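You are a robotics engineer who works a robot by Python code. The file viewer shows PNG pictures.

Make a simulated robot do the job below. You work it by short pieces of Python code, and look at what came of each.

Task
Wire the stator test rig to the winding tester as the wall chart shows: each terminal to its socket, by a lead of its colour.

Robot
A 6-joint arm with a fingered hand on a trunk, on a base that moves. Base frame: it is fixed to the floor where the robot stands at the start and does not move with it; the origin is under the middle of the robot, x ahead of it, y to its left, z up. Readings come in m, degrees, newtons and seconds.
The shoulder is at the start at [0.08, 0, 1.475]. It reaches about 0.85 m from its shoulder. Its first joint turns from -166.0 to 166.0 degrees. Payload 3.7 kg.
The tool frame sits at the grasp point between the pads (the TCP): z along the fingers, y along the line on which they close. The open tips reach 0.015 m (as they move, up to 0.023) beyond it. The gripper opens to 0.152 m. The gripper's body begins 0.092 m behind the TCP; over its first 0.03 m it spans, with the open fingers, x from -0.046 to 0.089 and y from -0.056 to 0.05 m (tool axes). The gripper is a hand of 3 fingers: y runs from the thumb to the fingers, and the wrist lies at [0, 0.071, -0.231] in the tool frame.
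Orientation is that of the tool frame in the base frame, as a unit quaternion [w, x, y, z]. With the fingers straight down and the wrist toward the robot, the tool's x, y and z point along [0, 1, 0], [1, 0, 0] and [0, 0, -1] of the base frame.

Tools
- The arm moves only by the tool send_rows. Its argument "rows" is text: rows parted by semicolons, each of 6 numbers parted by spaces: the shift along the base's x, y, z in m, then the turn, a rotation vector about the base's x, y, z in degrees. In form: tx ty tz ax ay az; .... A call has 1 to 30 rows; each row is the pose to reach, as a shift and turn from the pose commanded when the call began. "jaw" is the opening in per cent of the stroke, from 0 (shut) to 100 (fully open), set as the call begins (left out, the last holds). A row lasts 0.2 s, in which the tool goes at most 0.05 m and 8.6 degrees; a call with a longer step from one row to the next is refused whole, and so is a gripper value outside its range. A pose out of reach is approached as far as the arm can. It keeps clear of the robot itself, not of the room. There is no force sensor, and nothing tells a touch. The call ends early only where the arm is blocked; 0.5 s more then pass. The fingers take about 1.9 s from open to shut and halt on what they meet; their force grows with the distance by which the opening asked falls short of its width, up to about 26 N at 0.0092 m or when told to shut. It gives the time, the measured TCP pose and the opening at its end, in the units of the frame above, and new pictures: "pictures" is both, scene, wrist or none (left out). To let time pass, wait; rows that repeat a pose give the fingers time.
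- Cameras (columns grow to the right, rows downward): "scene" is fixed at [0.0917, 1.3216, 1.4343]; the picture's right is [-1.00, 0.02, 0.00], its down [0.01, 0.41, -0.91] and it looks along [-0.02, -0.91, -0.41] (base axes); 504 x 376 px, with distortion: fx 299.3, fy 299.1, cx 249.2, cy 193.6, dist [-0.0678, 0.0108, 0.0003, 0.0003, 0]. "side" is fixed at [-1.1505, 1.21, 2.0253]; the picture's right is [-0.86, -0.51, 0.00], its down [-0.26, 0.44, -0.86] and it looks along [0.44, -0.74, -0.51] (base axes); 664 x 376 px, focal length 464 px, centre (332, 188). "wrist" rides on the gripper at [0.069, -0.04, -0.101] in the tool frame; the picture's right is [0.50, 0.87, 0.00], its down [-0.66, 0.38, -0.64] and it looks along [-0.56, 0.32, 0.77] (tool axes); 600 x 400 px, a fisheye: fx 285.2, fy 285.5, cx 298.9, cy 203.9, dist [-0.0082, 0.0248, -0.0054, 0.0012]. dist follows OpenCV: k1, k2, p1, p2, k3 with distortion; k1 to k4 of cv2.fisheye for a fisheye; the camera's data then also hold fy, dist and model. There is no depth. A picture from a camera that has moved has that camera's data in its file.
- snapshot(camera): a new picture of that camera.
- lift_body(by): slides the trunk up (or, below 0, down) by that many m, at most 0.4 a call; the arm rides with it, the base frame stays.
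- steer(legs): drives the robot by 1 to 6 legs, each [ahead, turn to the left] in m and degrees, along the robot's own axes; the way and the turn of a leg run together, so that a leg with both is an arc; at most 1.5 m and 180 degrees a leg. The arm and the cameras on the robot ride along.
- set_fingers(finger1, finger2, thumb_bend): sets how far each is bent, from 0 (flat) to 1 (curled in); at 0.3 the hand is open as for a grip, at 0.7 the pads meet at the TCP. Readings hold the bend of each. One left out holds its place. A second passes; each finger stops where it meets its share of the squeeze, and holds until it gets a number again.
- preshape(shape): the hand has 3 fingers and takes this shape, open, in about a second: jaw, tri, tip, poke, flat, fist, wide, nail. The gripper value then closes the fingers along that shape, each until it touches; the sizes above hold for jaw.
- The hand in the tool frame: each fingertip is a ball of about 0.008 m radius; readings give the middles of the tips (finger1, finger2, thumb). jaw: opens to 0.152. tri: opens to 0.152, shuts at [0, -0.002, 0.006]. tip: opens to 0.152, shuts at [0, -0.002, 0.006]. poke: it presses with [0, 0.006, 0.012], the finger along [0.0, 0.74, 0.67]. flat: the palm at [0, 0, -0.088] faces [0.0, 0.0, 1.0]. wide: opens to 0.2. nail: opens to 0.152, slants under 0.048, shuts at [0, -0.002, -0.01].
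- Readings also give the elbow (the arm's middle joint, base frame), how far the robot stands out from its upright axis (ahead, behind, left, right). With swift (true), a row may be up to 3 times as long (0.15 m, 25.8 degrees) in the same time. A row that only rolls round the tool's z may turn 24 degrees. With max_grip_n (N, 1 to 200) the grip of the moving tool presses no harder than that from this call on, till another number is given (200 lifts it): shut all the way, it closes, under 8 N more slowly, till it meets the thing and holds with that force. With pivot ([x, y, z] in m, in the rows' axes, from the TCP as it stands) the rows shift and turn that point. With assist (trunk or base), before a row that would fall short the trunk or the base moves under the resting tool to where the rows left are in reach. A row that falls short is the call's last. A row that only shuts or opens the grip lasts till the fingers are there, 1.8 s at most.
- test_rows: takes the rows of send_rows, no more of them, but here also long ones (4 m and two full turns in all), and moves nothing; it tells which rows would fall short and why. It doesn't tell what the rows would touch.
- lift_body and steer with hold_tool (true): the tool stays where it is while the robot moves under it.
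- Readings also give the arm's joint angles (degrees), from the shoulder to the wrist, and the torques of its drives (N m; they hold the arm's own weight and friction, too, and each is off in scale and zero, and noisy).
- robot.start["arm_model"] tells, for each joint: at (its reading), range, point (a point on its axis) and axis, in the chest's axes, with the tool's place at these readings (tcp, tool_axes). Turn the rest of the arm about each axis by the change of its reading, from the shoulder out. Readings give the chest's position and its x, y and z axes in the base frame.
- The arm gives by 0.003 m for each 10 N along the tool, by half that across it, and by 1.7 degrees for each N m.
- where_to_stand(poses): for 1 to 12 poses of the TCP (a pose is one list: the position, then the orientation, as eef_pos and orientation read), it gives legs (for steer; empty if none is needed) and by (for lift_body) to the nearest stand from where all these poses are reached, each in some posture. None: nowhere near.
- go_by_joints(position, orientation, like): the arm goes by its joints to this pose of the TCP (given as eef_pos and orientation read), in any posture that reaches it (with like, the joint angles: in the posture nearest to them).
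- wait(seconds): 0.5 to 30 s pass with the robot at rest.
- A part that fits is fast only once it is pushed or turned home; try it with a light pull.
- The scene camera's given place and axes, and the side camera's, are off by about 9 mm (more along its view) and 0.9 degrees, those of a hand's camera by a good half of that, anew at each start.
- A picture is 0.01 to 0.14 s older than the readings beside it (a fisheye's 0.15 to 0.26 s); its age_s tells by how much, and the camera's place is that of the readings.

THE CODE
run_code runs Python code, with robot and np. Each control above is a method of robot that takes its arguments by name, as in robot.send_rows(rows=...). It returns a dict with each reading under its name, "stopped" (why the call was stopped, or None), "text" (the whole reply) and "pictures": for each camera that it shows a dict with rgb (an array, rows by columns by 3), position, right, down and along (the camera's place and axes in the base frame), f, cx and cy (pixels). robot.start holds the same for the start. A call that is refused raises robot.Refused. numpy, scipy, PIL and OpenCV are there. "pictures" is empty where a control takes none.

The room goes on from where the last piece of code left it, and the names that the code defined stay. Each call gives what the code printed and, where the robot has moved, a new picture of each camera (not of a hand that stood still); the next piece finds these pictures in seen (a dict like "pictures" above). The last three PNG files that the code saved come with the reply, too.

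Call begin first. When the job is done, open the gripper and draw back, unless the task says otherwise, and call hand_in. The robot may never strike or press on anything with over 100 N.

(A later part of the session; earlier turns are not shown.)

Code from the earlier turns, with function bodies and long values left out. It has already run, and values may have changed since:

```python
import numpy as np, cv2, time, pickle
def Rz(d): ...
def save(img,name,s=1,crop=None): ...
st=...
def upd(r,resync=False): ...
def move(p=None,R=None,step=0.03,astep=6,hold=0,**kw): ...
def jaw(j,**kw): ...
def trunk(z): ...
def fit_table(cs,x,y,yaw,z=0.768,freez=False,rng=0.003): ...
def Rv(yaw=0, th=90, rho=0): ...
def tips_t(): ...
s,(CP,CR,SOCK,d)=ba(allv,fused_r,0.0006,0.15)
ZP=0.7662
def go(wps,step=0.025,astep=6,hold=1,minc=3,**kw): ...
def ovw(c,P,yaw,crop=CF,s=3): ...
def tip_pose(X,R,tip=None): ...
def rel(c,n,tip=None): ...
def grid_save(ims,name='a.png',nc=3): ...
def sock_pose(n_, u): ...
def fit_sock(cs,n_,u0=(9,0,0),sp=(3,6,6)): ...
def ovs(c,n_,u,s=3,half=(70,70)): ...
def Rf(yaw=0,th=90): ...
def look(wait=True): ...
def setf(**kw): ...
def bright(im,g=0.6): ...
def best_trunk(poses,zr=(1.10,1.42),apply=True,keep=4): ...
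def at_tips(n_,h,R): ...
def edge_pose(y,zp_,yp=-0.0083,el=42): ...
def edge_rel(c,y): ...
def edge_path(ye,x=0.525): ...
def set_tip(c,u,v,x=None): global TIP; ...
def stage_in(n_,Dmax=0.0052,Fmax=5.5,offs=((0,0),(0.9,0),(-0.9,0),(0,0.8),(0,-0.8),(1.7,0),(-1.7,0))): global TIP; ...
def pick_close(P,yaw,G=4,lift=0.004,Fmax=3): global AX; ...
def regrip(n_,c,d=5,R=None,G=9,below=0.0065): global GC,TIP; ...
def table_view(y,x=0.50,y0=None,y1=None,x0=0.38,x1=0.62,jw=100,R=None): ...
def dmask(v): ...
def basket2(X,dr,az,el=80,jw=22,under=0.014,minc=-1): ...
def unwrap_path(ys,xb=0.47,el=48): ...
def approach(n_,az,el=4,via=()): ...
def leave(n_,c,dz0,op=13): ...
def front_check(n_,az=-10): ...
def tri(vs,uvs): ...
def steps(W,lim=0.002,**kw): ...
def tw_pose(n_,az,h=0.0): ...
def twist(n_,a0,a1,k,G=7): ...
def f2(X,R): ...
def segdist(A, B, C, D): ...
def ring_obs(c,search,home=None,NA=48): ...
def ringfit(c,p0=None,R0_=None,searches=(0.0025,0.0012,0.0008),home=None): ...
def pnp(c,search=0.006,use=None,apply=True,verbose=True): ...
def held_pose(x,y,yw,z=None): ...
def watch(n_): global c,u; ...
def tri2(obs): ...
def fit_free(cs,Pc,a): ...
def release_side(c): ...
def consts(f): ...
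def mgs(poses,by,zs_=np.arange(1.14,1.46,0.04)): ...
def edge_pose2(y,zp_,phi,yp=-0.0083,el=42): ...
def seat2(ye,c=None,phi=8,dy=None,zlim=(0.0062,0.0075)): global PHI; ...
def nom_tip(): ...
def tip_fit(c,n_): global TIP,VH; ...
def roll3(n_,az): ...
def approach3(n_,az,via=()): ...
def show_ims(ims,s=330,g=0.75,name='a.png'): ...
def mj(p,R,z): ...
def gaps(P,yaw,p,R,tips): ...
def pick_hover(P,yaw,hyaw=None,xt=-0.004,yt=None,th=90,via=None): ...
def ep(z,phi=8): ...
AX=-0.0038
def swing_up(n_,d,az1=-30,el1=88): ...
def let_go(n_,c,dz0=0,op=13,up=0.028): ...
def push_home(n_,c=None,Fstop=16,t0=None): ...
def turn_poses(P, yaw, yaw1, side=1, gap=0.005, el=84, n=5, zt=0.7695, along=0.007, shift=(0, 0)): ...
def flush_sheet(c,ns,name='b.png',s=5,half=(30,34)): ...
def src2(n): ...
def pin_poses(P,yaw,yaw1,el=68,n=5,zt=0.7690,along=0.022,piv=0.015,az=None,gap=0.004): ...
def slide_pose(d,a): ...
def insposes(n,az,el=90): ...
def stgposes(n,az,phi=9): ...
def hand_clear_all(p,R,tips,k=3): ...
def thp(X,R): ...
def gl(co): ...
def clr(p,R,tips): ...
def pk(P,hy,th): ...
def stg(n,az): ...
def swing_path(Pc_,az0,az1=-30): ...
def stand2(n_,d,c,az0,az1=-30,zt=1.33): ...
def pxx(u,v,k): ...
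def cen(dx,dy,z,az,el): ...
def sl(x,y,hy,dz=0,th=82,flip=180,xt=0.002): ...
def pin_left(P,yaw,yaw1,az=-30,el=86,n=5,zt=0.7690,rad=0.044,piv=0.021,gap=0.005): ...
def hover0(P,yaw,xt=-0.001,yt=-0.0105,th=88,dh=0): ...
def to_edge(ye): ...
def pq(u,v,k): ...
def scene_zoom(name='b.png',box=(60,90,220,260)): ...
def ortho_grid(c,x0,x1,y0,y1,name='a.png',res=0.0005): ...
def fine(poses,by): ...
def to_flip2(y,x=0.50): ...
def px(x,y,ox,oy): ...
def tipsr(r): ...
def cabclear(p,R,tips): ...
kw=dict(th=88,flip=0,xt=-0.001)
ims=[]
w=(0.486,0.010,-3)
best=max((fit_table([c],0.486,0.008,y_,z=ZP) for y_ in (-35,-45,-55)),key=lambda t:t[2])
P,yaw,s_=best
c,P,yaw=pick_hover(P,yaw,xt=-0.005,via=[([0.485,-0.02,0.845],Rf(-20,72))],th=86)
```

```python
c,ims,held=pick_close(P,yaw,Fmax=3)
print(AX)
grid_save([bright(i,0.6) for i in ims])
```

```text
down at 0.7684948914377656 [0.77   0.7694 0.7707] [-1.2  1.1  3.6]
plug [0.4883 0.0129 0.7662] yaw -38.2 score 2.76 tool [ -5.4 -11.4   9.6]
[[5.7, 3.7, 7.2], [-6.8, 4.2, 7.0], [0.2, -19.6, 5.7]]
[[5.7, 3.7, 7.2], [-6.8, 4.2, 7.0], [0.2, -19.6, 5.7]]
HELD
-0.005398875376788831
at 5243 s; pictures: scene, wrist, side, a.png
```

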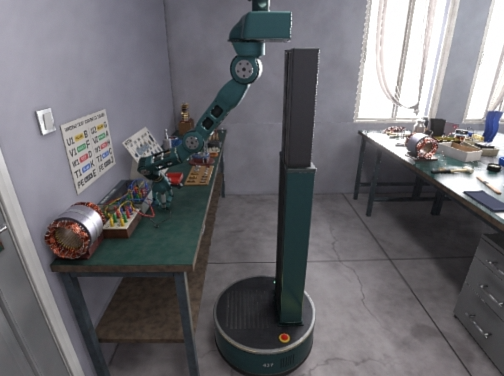

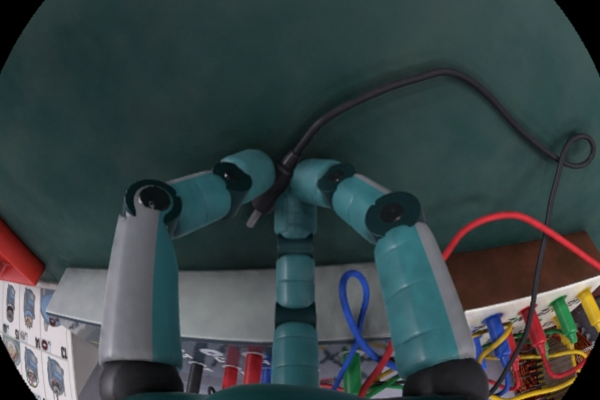

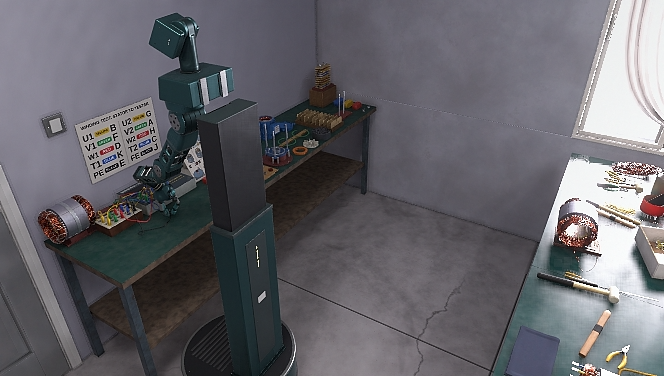

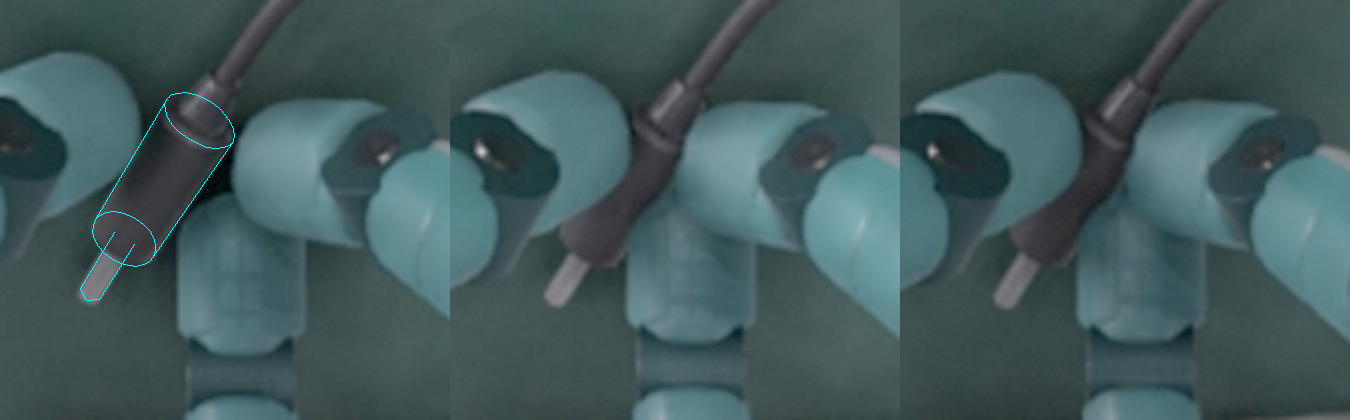

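```python
tp=np.array(st.r['fingertips'])
for y_ in (-0.054,-0.065,-0.075,-0.085,-0.10,-0.115):
    p,R=edge_pose(y_,0.003); print(y_,hand_clear_all(p,R,tp,k=3), cabclear(p+[0,0,0.012],R,tp))
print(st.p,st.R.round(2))
for w in edge_path(-0.07): print(np.round(w[0],3),w[1].round(2).tolist())
print(src2('Rf'))
```

```text
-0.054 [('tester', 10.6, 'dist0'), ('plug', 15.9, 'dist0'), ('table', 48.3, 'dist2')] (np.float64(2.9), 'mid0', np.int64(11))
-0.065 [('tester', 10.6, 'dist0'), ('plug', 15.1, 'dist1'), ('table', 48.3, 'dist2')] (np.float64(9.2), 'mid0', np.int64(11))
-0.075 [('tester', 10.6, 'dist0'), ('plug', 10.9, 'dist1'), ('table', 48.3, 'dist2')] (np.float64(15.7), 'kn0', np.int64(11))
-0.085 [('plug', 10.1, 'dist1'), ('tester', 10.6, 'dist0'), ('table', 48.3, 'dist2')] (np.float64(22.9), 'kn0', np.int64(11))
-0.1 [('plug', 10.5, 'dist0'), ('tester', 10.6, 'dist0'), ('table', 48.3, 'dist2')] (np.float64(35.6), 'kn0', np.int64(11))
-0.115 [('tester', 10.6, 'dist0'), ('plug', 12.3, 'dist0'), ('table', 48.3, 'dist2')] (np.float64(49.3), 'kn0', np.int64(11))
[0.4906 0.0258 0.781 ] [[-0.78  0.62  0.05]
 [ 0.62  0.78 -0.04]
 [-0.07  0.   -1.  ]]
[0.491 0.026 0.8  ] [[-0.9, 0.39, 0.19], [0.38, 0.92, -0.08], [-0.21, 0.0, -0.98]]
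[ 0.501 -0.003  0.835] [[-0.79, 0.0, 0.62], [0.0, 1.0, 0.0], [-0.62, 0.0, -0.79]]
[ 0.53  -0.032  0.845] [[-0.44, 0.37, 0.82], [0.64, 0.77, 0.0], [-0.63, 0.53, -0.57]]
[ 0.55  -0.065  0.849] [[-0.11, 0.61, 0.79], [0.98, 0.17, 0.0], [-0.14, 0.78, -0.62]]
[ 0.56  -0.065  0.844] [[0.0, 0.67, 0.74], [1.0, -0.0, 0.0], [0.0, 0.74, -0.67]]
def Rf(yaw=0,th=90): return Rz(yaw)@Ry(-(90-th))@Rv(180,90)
at 5243 s; pictures: none, as the robot has not moved
```

```python
ye=-0.07
pe,Re=edge_pose(ye,0.020)
W_=[([0.492,0.008,0.797],Rv(0,73)@Rz(-134)),([0.497,-0.022,0.815],Rv(0,60)@Rz(-120)),([0.52,-0.05,0.838],Rv(0,48)@Rz(-104)),(pe+[-0.01,0,0.005],Rv(0,43)@Rz(-94)),(pe,Re)]
for w in W_: print(hand_clear_all(np.array(w[0]),w[1],tp,k=2),mgs([(np.array(w[0]),w[1])],0.159,zs_=[1.40]))
ims=[]
for w in W_:
    go([w],step=0.006,astep=3.5,minc=1); c=look(); ims.append(bright(c['rgb'],0.6)); print(tips_t())
    if c['tips'][2,1]>-0.0165: print('LOST'); break
else: print(edge_rel(c,ye))
grid_save(ims[1:],nc=2)
```

```text
[('table', 27.8, 'dist2'), ('tester', 48.7, 'kn1')] 23@1.40
[('table', 39.8, 'dist2'), ('tester', 58.8, 'dist1')] 26@1.40
[('tester', 46.7, 'dist1'), ('table', 56.8, 'dist2')] 29@1.40
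[('tester', 32.6, 'dist0'), ('plug', 34.2, 'dist1')] 32@1.40
[('tester', 24.0, 'dist0'), ('plug', 24.5, 'dist1')] 34@1.40
[[5.7, 3.7, 7.2], [-6.8, 4.2, 7.0], [0.2, -19.6, 5.7]]
[[5.7, 3.7, 7.2], [-6.8, 4.2, 7.0], [0.2, -19.6, 5.7]]
[[5.7, 3.7, 7.2], [-6.8, 4.2, 7.0], [0.2, -19.6, 5.7]]
[[5.7, 3.7, 7.2], [-6.8, 4.2, 7.0], [0.2, -19.6, 5.7]]
[[5.7, 3.7, 7.2], [-6.8, 4.2, 7.0], [0.2, -19.6, 5.7]]
[-8.2 25.7]
at 5253 s; pictures: scene, wrist, side, a.png
```

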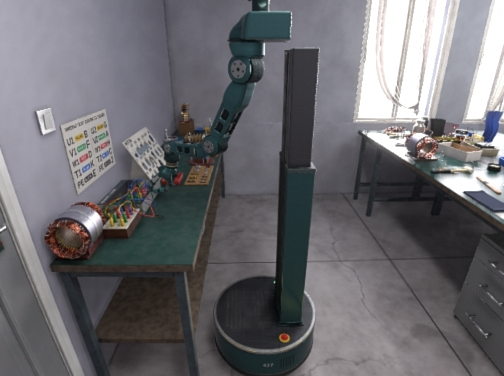

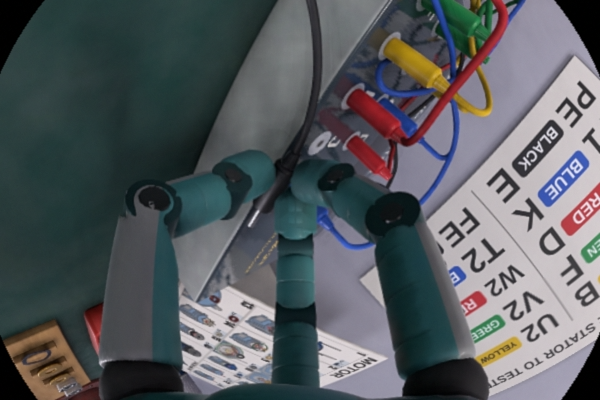

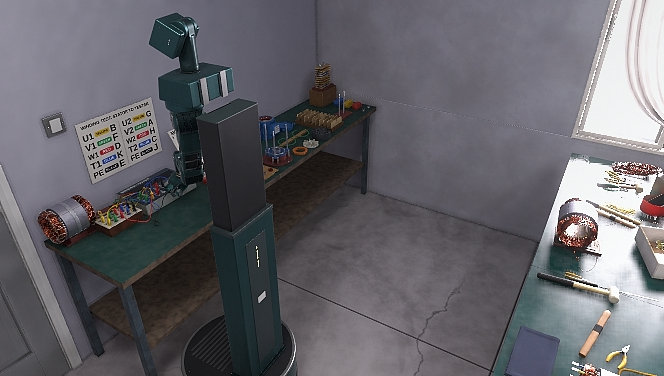

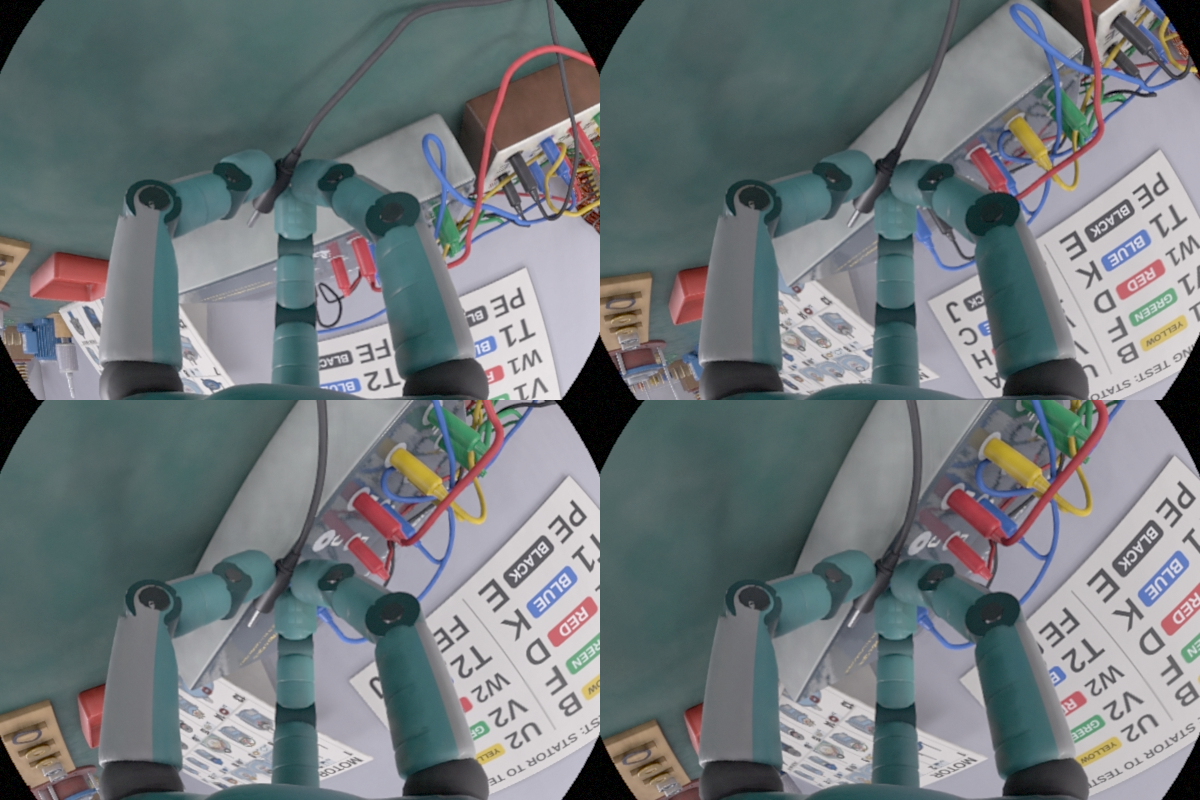

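```python
c,ims,ok=seat2(ye,c=c,phi=10,zlim=(0.0062,0.0068))
print(ok,AX)
grid_save([bright(i,0.6) for i in ims])
```

```text
edge offset -0.8 rel 0.1
z 10.5 [-1.4  0.1 -3.3] [[5.7, 3.7, 7.2], [-6.8, 4.2, 7.0], [0.2, -19.6, 5.7]]
z 9.0 [-3.1 -0.3 -0.9] [[5.7, 3.7, 7.2], [-6.8, 4.2, 7.0], [0.2, -19.6, 5.7]]
z 7.5 [-1.2 -0.2 -2.5] [[5.7, 3.7, 7.2], [-6.8, 4.2, 7.0], [0.3, -20.1, 5.0]]
z 6.0 [-1.7  0.4 -5.7] [[5.7, 3.7, 7.2], [-6.8, 4.2, 7.0], [0.3, -20.1, 5.0]]
contact at 8.9
to 6.2
[[5.1, 3.2, 5.2], [-6.8, 4.2, 7.0], [-0.4, -20.4, 6.5]]
SEATED gap 24.1
True -0.005398875376788831
at 5263 s; pictures: scene, wrist, side, a.png
```

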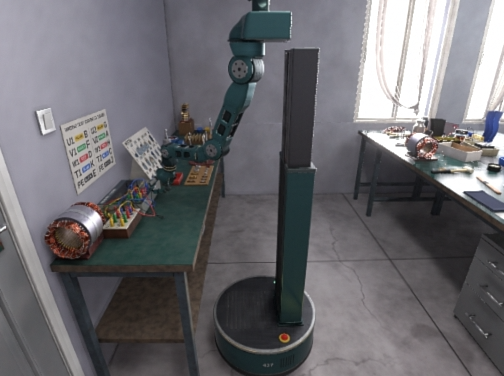

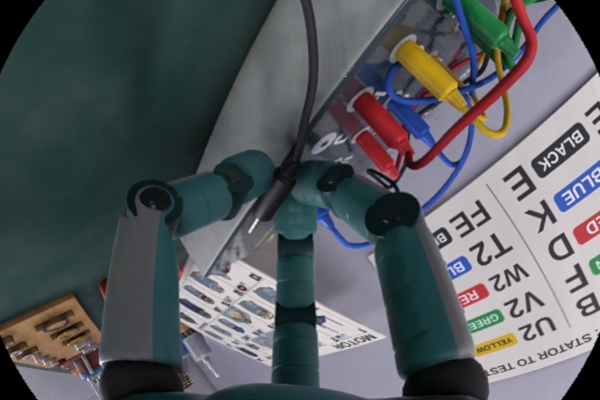

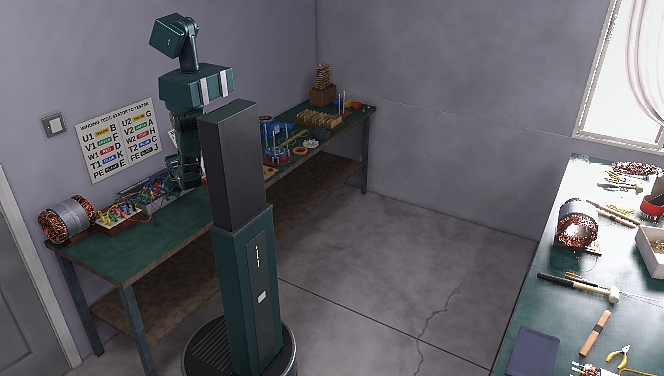

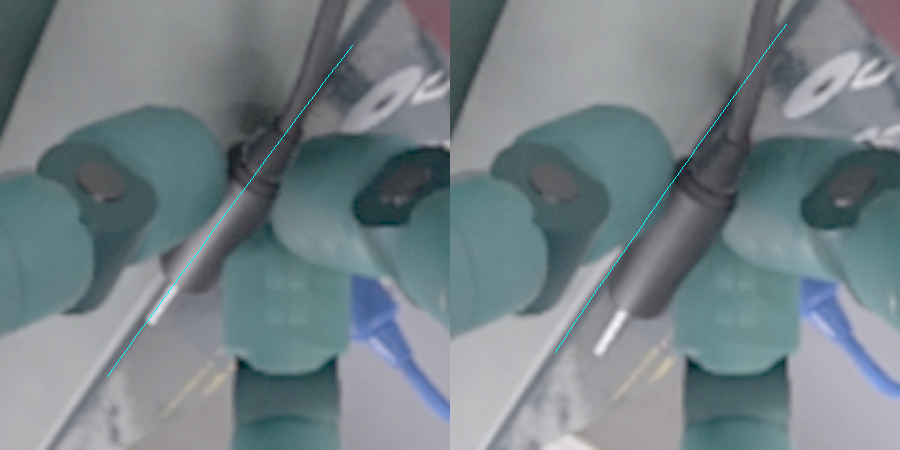

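```python
move(st.p+[-0.012,0,0.005],step=0.005); trunk(1.30)
print(tips_t()); tp=np.array(st.r['fingertips'])
for az in (-8,-4,0,4,8,12):
    R_=Rv(az,10); p=tip_pose(SOCK['J']+[0,0,-0.007],R_,np.array([-0.0385,-0.0085,0.0135]))
    print(az,hand_clear_all(p,R_,tp,k=2),cabclear(p+[0,0,0.012],R_,tp),mgs([(p,R_)],0.159,zs_=[1.30]))
```

```text
[[5.1, 3.2, 5.2], [-6.1, 3.2, 6.8], [-0.4, -20.4, 6.5]]
-8 [('plug', 3.7, 'dist2'), ('tester', 7.4, 'mid1')] (np.float64(-3.0), 'mid2', np.int64(13)) 40@1.30
-4 [('plug', 4.8, 'dist2'), ('tester', 6.7, 'mid1')] (np.float64(-0.0), 'mid2', np.int64(11)) 35@1.30
0 [('tester', 6.0, 'mid1'), ('plug', 6.0, 'dist2')] (np.float64(2.4), 'mid2', np.int64(11)) 30@1.30
4 [('tester', 5.3, 'mid1'), ('plug', 6.9, 'dist1')] (np.float64(5.0), 'mid2', np.int64(11)) 26@1.30
8 [('tester', 4.6, 'mid1'), ('plug', 5.6, 'dist1')] (np.float64(7.8), 'mid2', np.int64(11)) 19@1.30
12 [('tester', 3.8, 'mid1'), ('plug', 4.5, 'dist1')] (np.float64(10.6), 'mid2', np.int64(11)) -99@1.30
at 5266 s; pictures: scene, wrist, side
```

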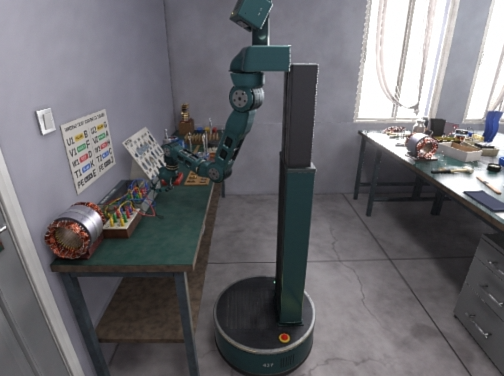

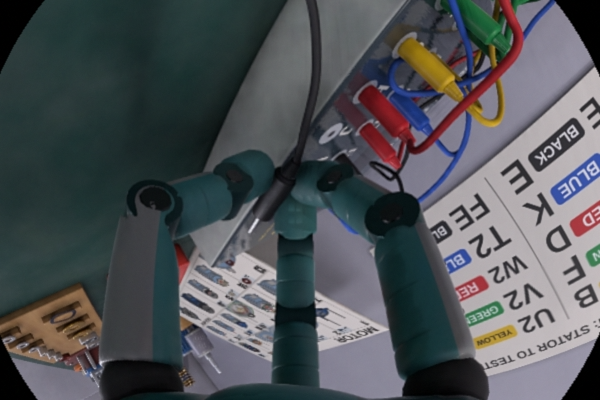

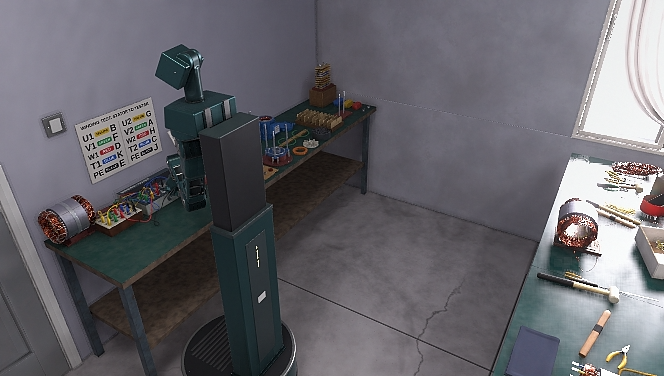

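```python
c=roll3('J',3)
```

```text
pnp holes 0 ring (150, 160) true-cmd [-0.4 -0.4 -0.6] [-0.19 -0.07 -0.41]
[[5.1, 3.2, 5.2], [-6.1, 3.2, 6.8], [-0.4, -20.4, 6.5]]
VH [ -5.5  -8.6   7.5 -78.6  -1.6] score 2.11 TIP [-37.9  -9.6  14. ] px [246.7 222.3] [-11.4   4.    6.3]
grid origin 230 200 scale 10
at 5272 s; pictures: scene, wrist, side, b.png
```

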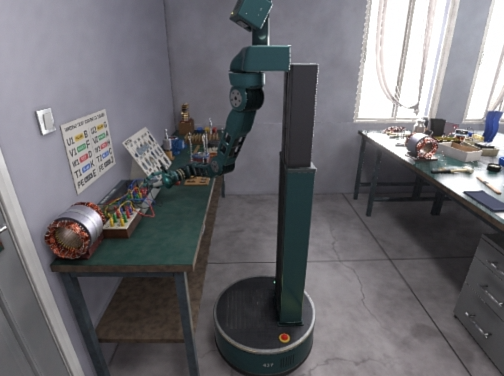

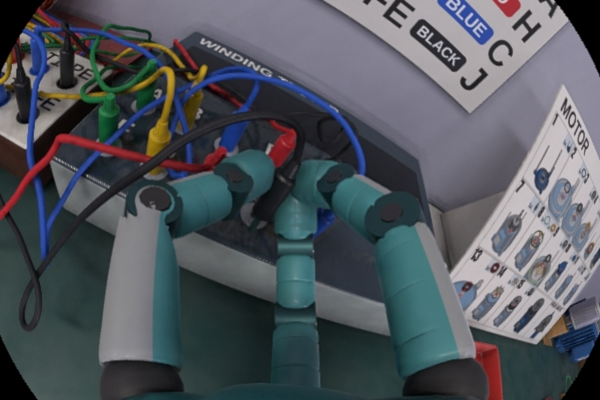

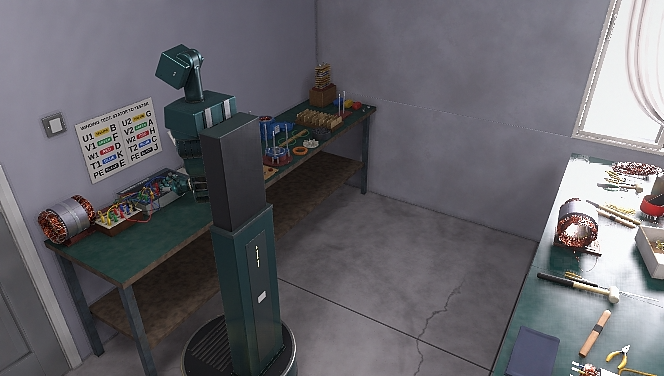

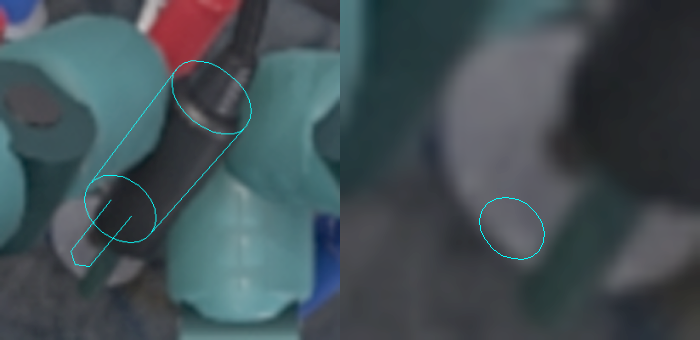

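```python
set_tip(c,250.8,229.0)
im=c['rgb'][195:245,232:282].astype(float); im=np.clip((im-20)*2.6,0,255).astype(np.uint8)
im=cv2.resize(im,None,fx=12,fy=12,interpolation=cv2.INTER_CUBIC).copy()
cv2.circle(im,(int((250.8-232+0.5)*12),int((229-195+0.5)*12)),34,(0,255,255),1)
save(im,'a.png'); print(rel(c,'J'))
```

```text
TIP [-38.5  -6.3  10.7]
[-14.5   0.6   6.4]
at 5272 s; pictures: a.png
```

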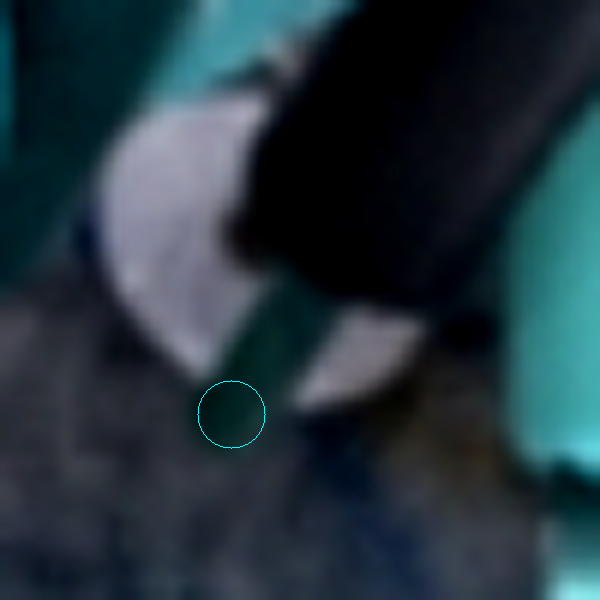

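```python
c,ims,d=stage_in('J',Dmax=0.0068,Fmax=4.5)
grid_save([bright(i,0.7) for i in ims])
```

```text
servo 2 [0.1 0.2 1.2]
dn [0.1 0.1 0.1] dev [-0.5  0.   0. ] F [ 0.7 -0.2 -0.3] 
dn [ 0.3 -0.1 -1.7] dev [-0.3 -0.1  0. ] F [1.6 0.  0.9] 
dn [-0.2 -0.1 -4.5] dev [-0.7 -0.1 -1. ] F [ 1.7 -0.3  0.2] 
dn [ 0.1 -0.3 -5. ] dev [-0.4 -0.3  0.3] F [ 1.1 -0.5  2. ] 
dn [ 0.  -0.5 -6. ] dev [-0.5 -0.5  1.1] F [ 2.3 -0.   3. ] 
dn [ 0.4 -0.8 -6.9] dev [-0.2 -0.8  2. ] F [0.8 0.  4.8] 
STAGED (0, 0) depth 6.9 [[5.1, 3.2, 5.2], [-6.1, 3.2, 6.8], [-0.4, -20.4, 6.5]]
at 5282 s; pictures: scene, wrist, side, a.png
```

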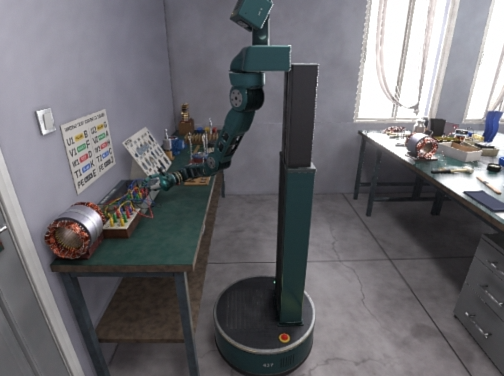

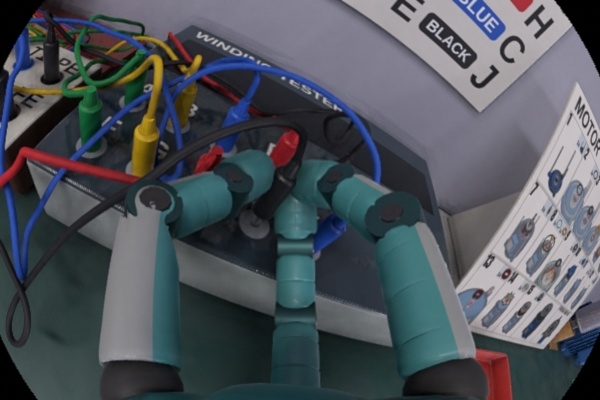

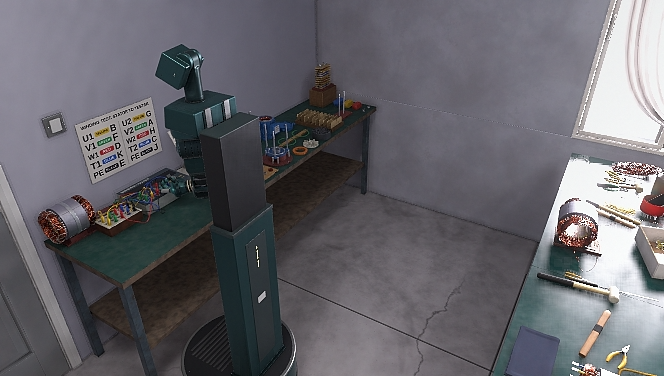

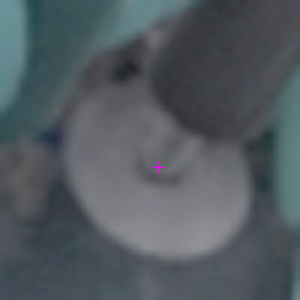

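```python
release_side(c)
cs=[look()]; pnp(cs[0],verbose=False)
move(st.p+[-0.010,-0.001,0.002],step=0.004,hold=1); cs.append(look()); pnp(cs[1],verbose=False)
move(st.p+[-0.012,-0.004,0.002],step=0.004,hold=1); cs.append(look()); pnp(cs[-1],verbose=False)
move(st.p+[-0.014,-0.008,0.003],step=0.004,hold=1); cs.append(look()); pnp(cs[-1],verbose=False)
print(st.p)
grid_save([bright(cv2.resize(x['rgb'][60:300,20:380],None,fx=1.9,fy=1.9,interpolation=cv2.INTER_CUBIC),0.6) for x in cs],nc=2)
```

```text
[ 0.5541 -0.0753  0.8678]
at 5295 s; pictures: scene, wrist, side, a.png
```

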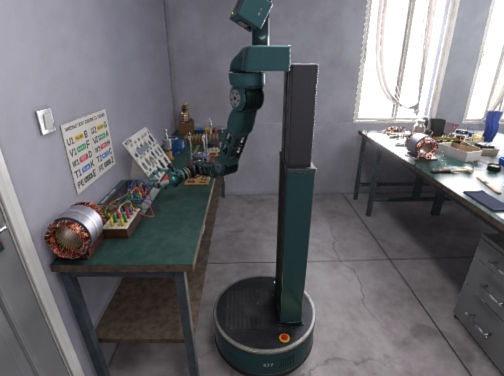

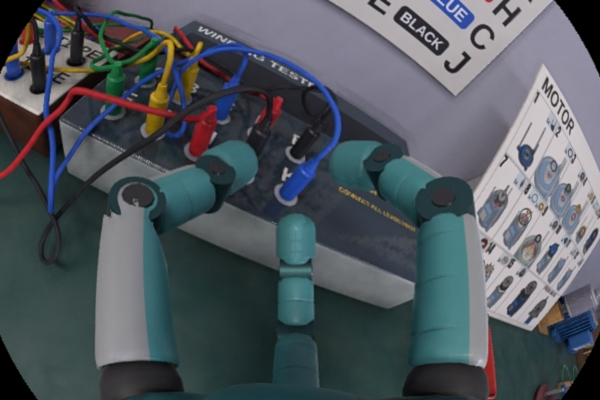

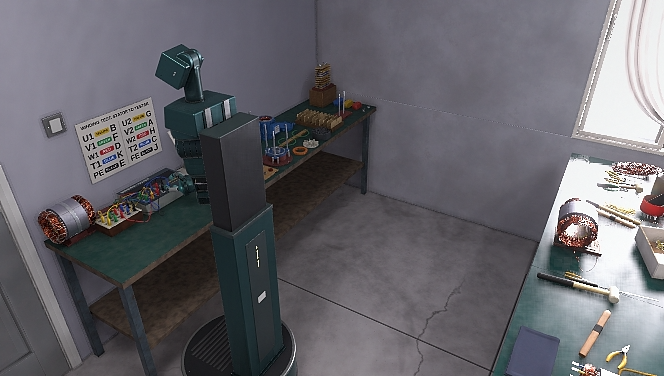

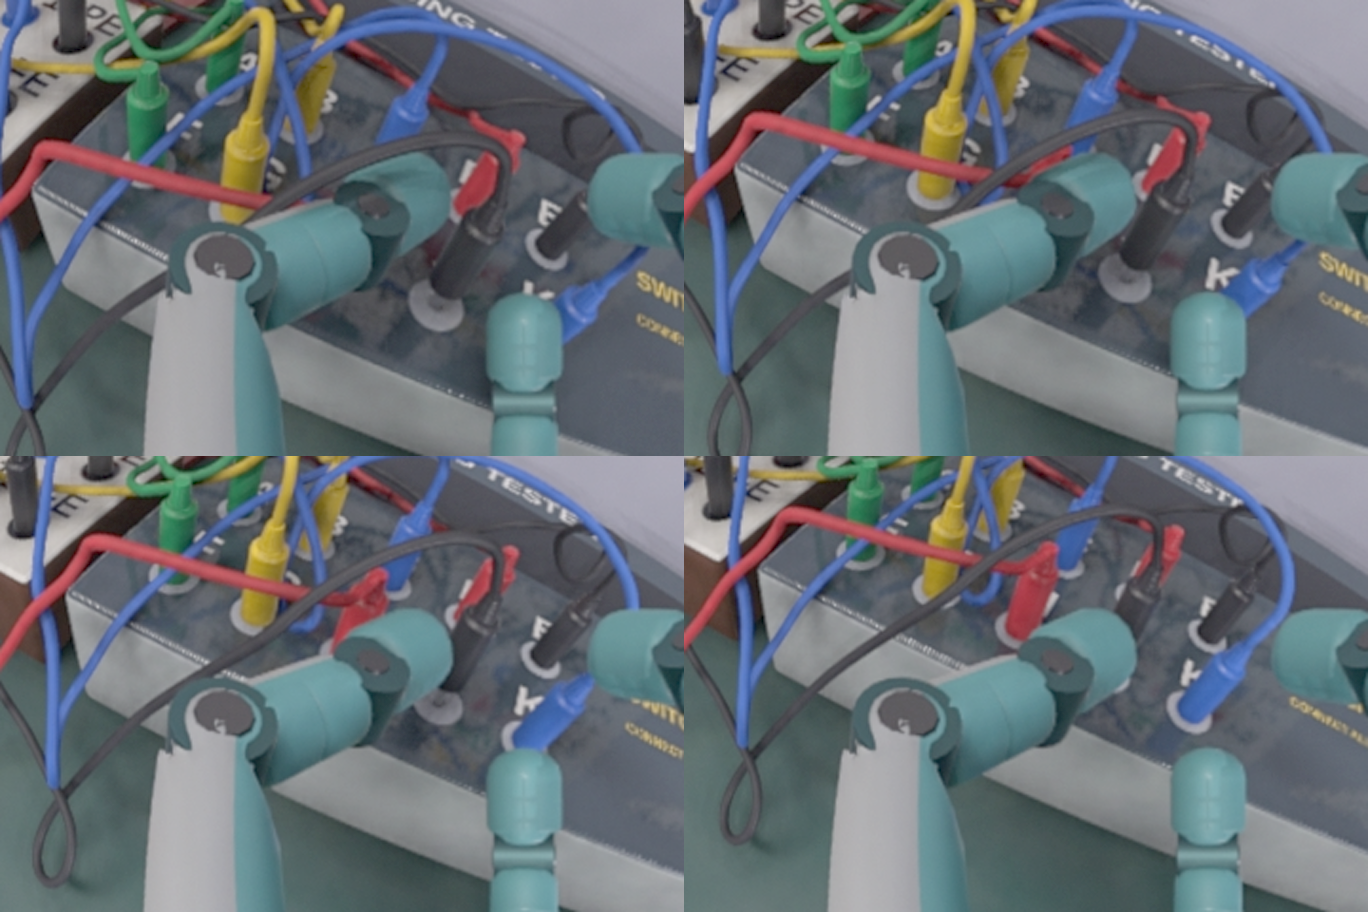

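```python
go([([0.545,-0.08,0.888],Rv(3,18)),([0.55,-0.08,0.912],Rv(0,35))],step=0.01,astep=5,minc=0); v1=look(); pnp(v1,verbose=False)
go([([0.57,-0.072,0.924],Rv(-15,62))],step=0.01,astep=5,minc=0); v2=look(); pnp(v2,verbose=False)
go([([0.595,-0.058,0.920],Rv(-42,86))],step=0.01,astep=5,minc=0); v3=look(); pnp(v3,verbose=False)
u,s_=fit_sock([cs[0],cs[1],v2,v3],'J',u0=(7,0,0),sp=(1.5,4,4)); print(u,s_)
grid_save([bright(cv2.resize(x['rgb'][60:300,100:440],None,fx=2,fy=2,interpolation=cv2.INTER_CUBIC),0.6) for x in (v1,v2,v3)],nc=2)
```

```text
[7.0774 3.8501 2.7625] 2.7583747715047555
at 5303 s; pictures: scene, wrist, side, a.png
```

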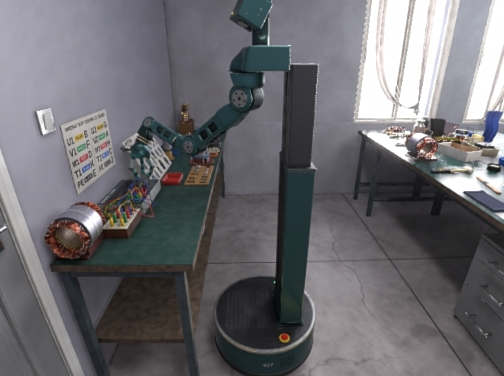

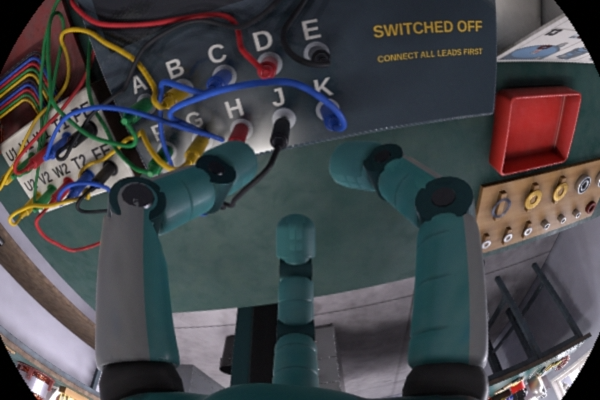

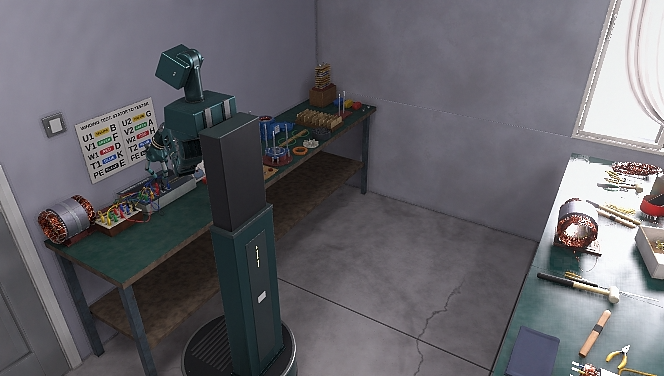

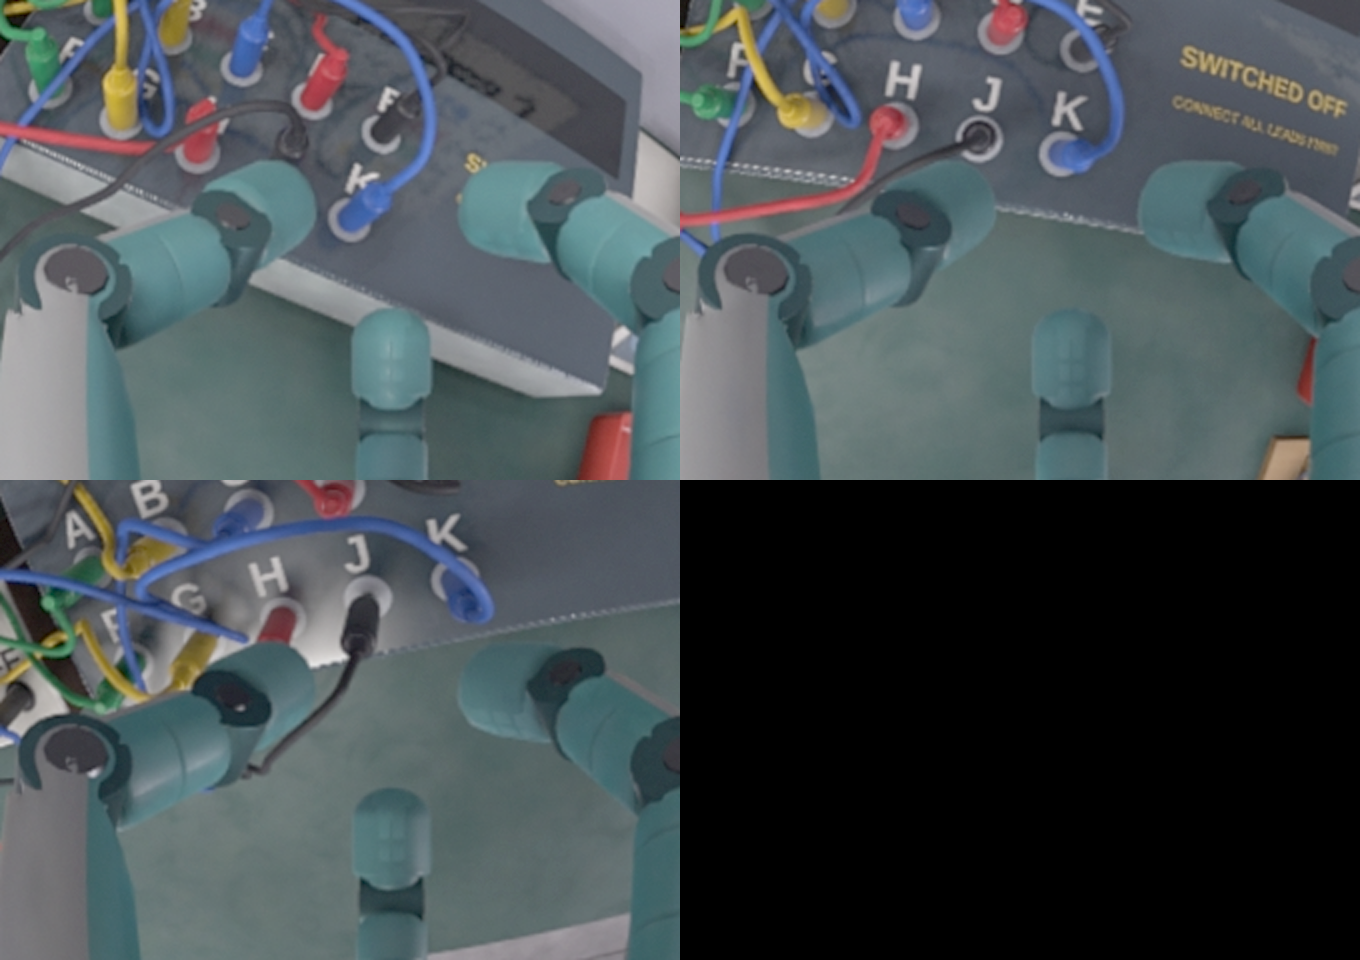

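```python
best_trunk(insposes('J',-35),zr=(1.2,1.35),apply=False)
Rg=Rv(-35,89)
jaw(19,max_grip_n=4); print(tips_t())
Pq,a=sock_pose('J',u); lean=(Pq-SOCK['J'])*[1,1,0]*1.3; print(lean)
dev=v3['fp']-v3['cp']
p0=at_tips('J',0.034,Rg)+lean*0.6-dev
print(hand_clear_all(p0,Rg,np.array(st.r['fingertips'])))
go([(p0+[0,0,0.048],Rg),(p0+[0,0,0.024],Rg)],step=0.008,astep=4,minc=-2); ca=look(); pnp(ca)
grid_save([bright(ovs(ca,'J',u),0.6)])
```

```text
trunk 1.30 margin 20 (now 1.30: 19)
[[17.9, 10.6, 5.2], [-18.2, 9.7, 6.1], [0.2, -22.9, 5.2]]
[0.0023 0.0016 0.    ]
[('plug', 5.9, 'dist0'), ('tester', 35.2, 'dist1'), ('table', 95.2, 'dist1')]
pnp holes 0 ring (297, 312) true-cmd [-0.2 -0.4 -0.1] [-0.27 -0.24  0.03]
at 5306 s; pictures: scene, wrist, side, a.png
```

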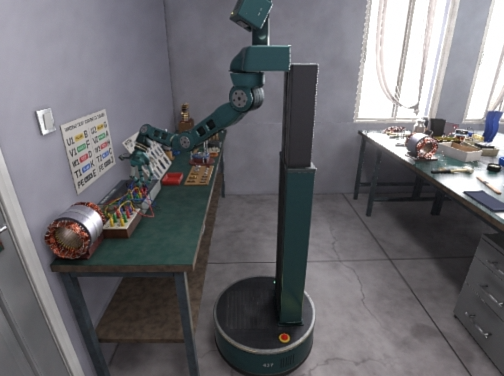

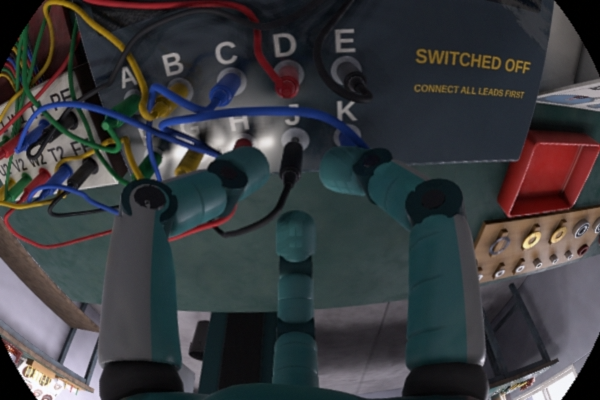

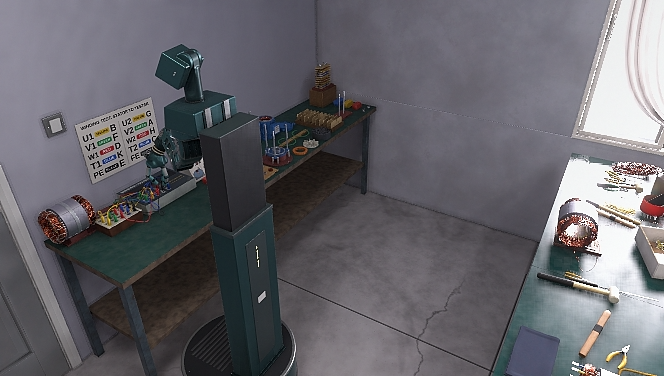

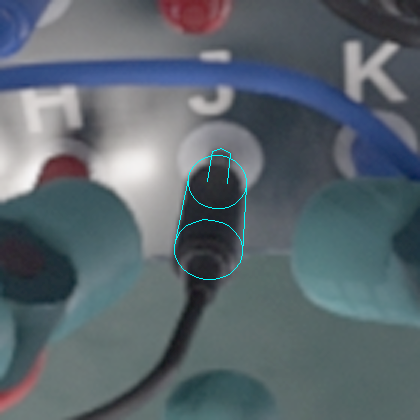

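```python
go([(p0+[0,0,0.004],Rg)],step=0.005,astep=4,minc=-3); c=look(); pnp(c)
u2,s2=fit_sock([ca,c,v3],'J',u0=u,sp=(1.5,4,4)); print(u2,s2)
i1=bright(ovs(c,'J',u2),0.6)
assert 4<u2[0]<10 and s2>2
c=regrip('J',c,u2[0]-0.5,R=Rv(-35,90),G=9)
grid_save([i1,bright(cv2.resize(c['rgb'][110:250,225:365],(420,420),interpolation=cv2.INTER_CUBIC),0.6)])
```

```text
pnp holes 0 ring (233, 252) true-cmd [-0.3 -0.6  0.5] [-0.35 -0.28  0.09]
[5.4953 1.5614 3.6308] 3.2726138184236615
grip off [-0.9  0.5] r 11.9 [[10.2, 5.7, 5.9], [-11.4, 6.4, 7.1], [-0.5, -10.8, 6.1]]
TIP [ 0.3  0.9 46.6] lean 2.5 [[10.2, 5.7, 5.9], [-12.3, 6.7, 6.1], [-0.5, -10.8, 6.1]]
at 5313 s; pictures: scene, wrist, side, a.png
```

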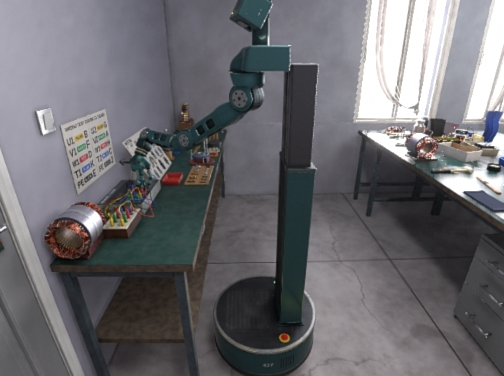

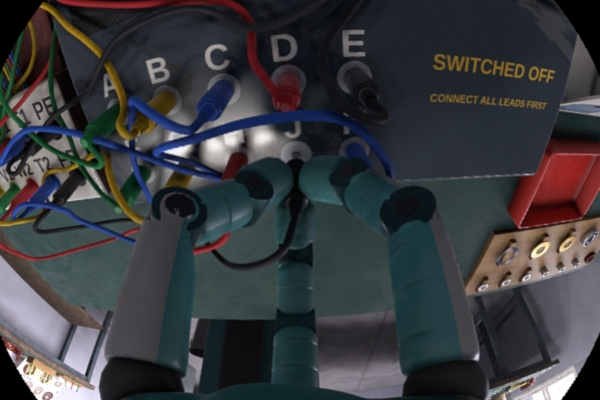

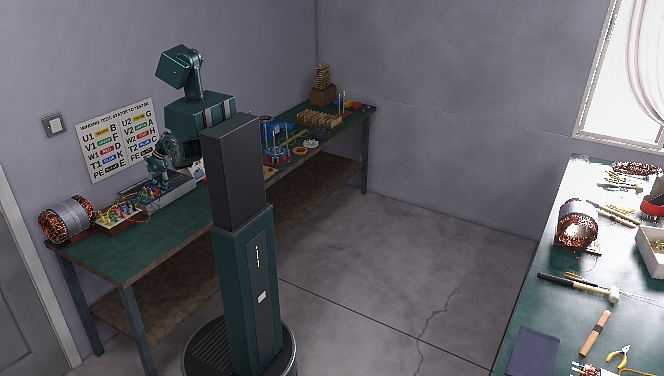

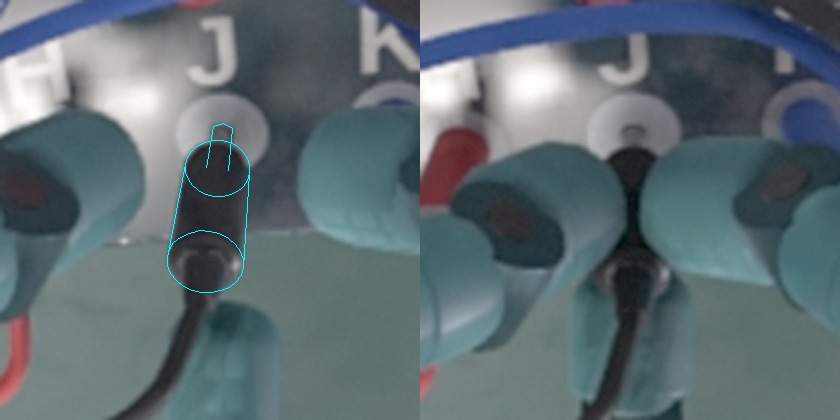

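```python
jaw(0,max_grip_n=14)
c,t0,D_,dz0=push_home('J')
save(bright(cv2.resize(c['rgb'][100:290,170:420],None,fx=3.5,fy=3.5,interpolation=cv2.INTER_CUBIC),0.6),'a.png')
```

```text
start [ 0.2 -0.1 -5.2] dev [-0.5  0.4 -0.4] F [-0.3 -0.3  0. ] 
5.2:0N 6.2:4N 10.6:5N 11.7:7N 12.4:8N 13.6:10N 16.4:11N 18.1:13N 18.4:14N 18.6:19N 18.7:18N 18.7:18N 18.8:18N 18.8:18N 18.8:18N 19.0:21N 19.1:21N 19.1:21N 19.2:21N 19.2:21N 19.2:22N 19.6:25N 
 (0.5,0.2) (0.9,-0.1) (1.1,-0.4) (1.6,-0.2) (1.2,-0.1) (1.2,-0.2) (1.7,-0.3) (1.7,-0.4) (1.7,-0.4) W (1.9,-0.3) (1.8,-0.1) (1.5,-0.2) (1.6,-0.4) (1.6,-0.4) (1.7,-0.4) W (1.8,-0.2) (1.9,-0.2) (1.5,-0.3) (1.5,-0.4) (1.6,-0.4) (1.7,-0.3) [[8.4, 5.5, 5.0], [-10.8, 5.4, 6.0], [0.3, -10.1, 6.2]]
at 5340 s; pictures: scene, wrist, side, a.png
```

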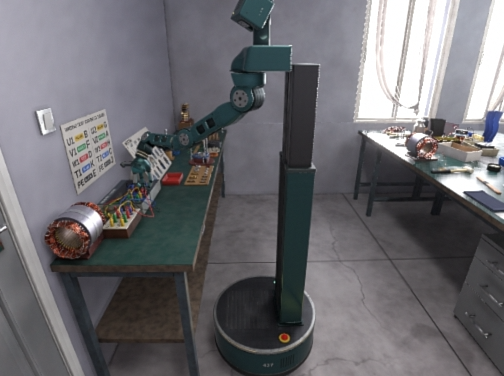

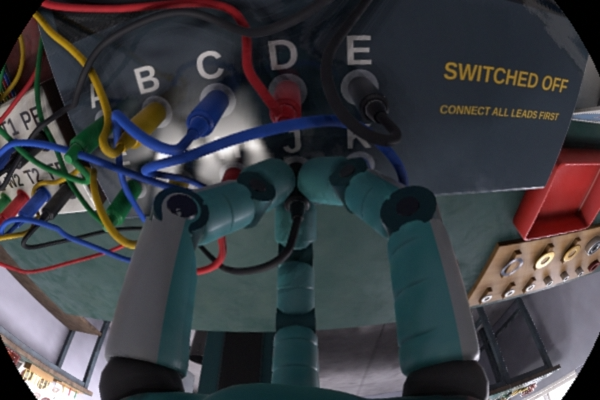

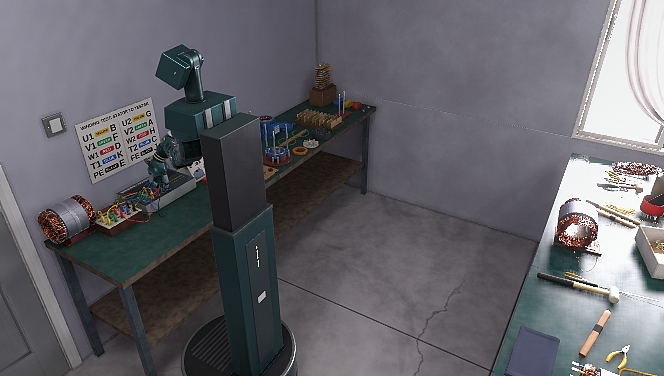

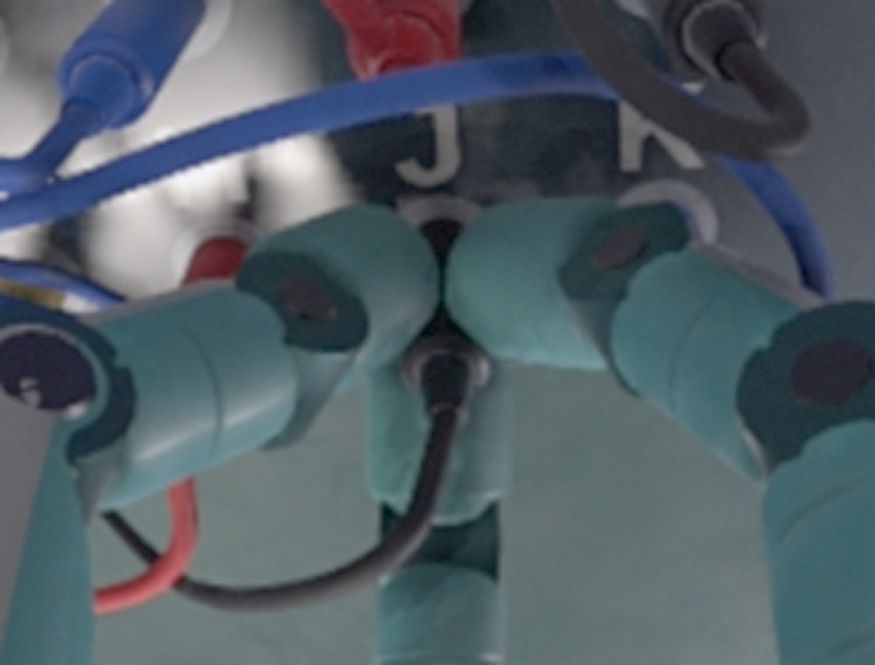

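```python
let_go('J',c,dz0,op=13,up=0.024)
move(st.p+[0,-0.002,0.024],step=0.006,hold=1)
c=front_check('J')
```

```text
pnp holes 0 ring (278, 294) true-cmd [-1.5 -0.4 -0.1] [-0.02  0.   -0.48]
at 5350 s; pictures: scene, wrist, side, b.png
```

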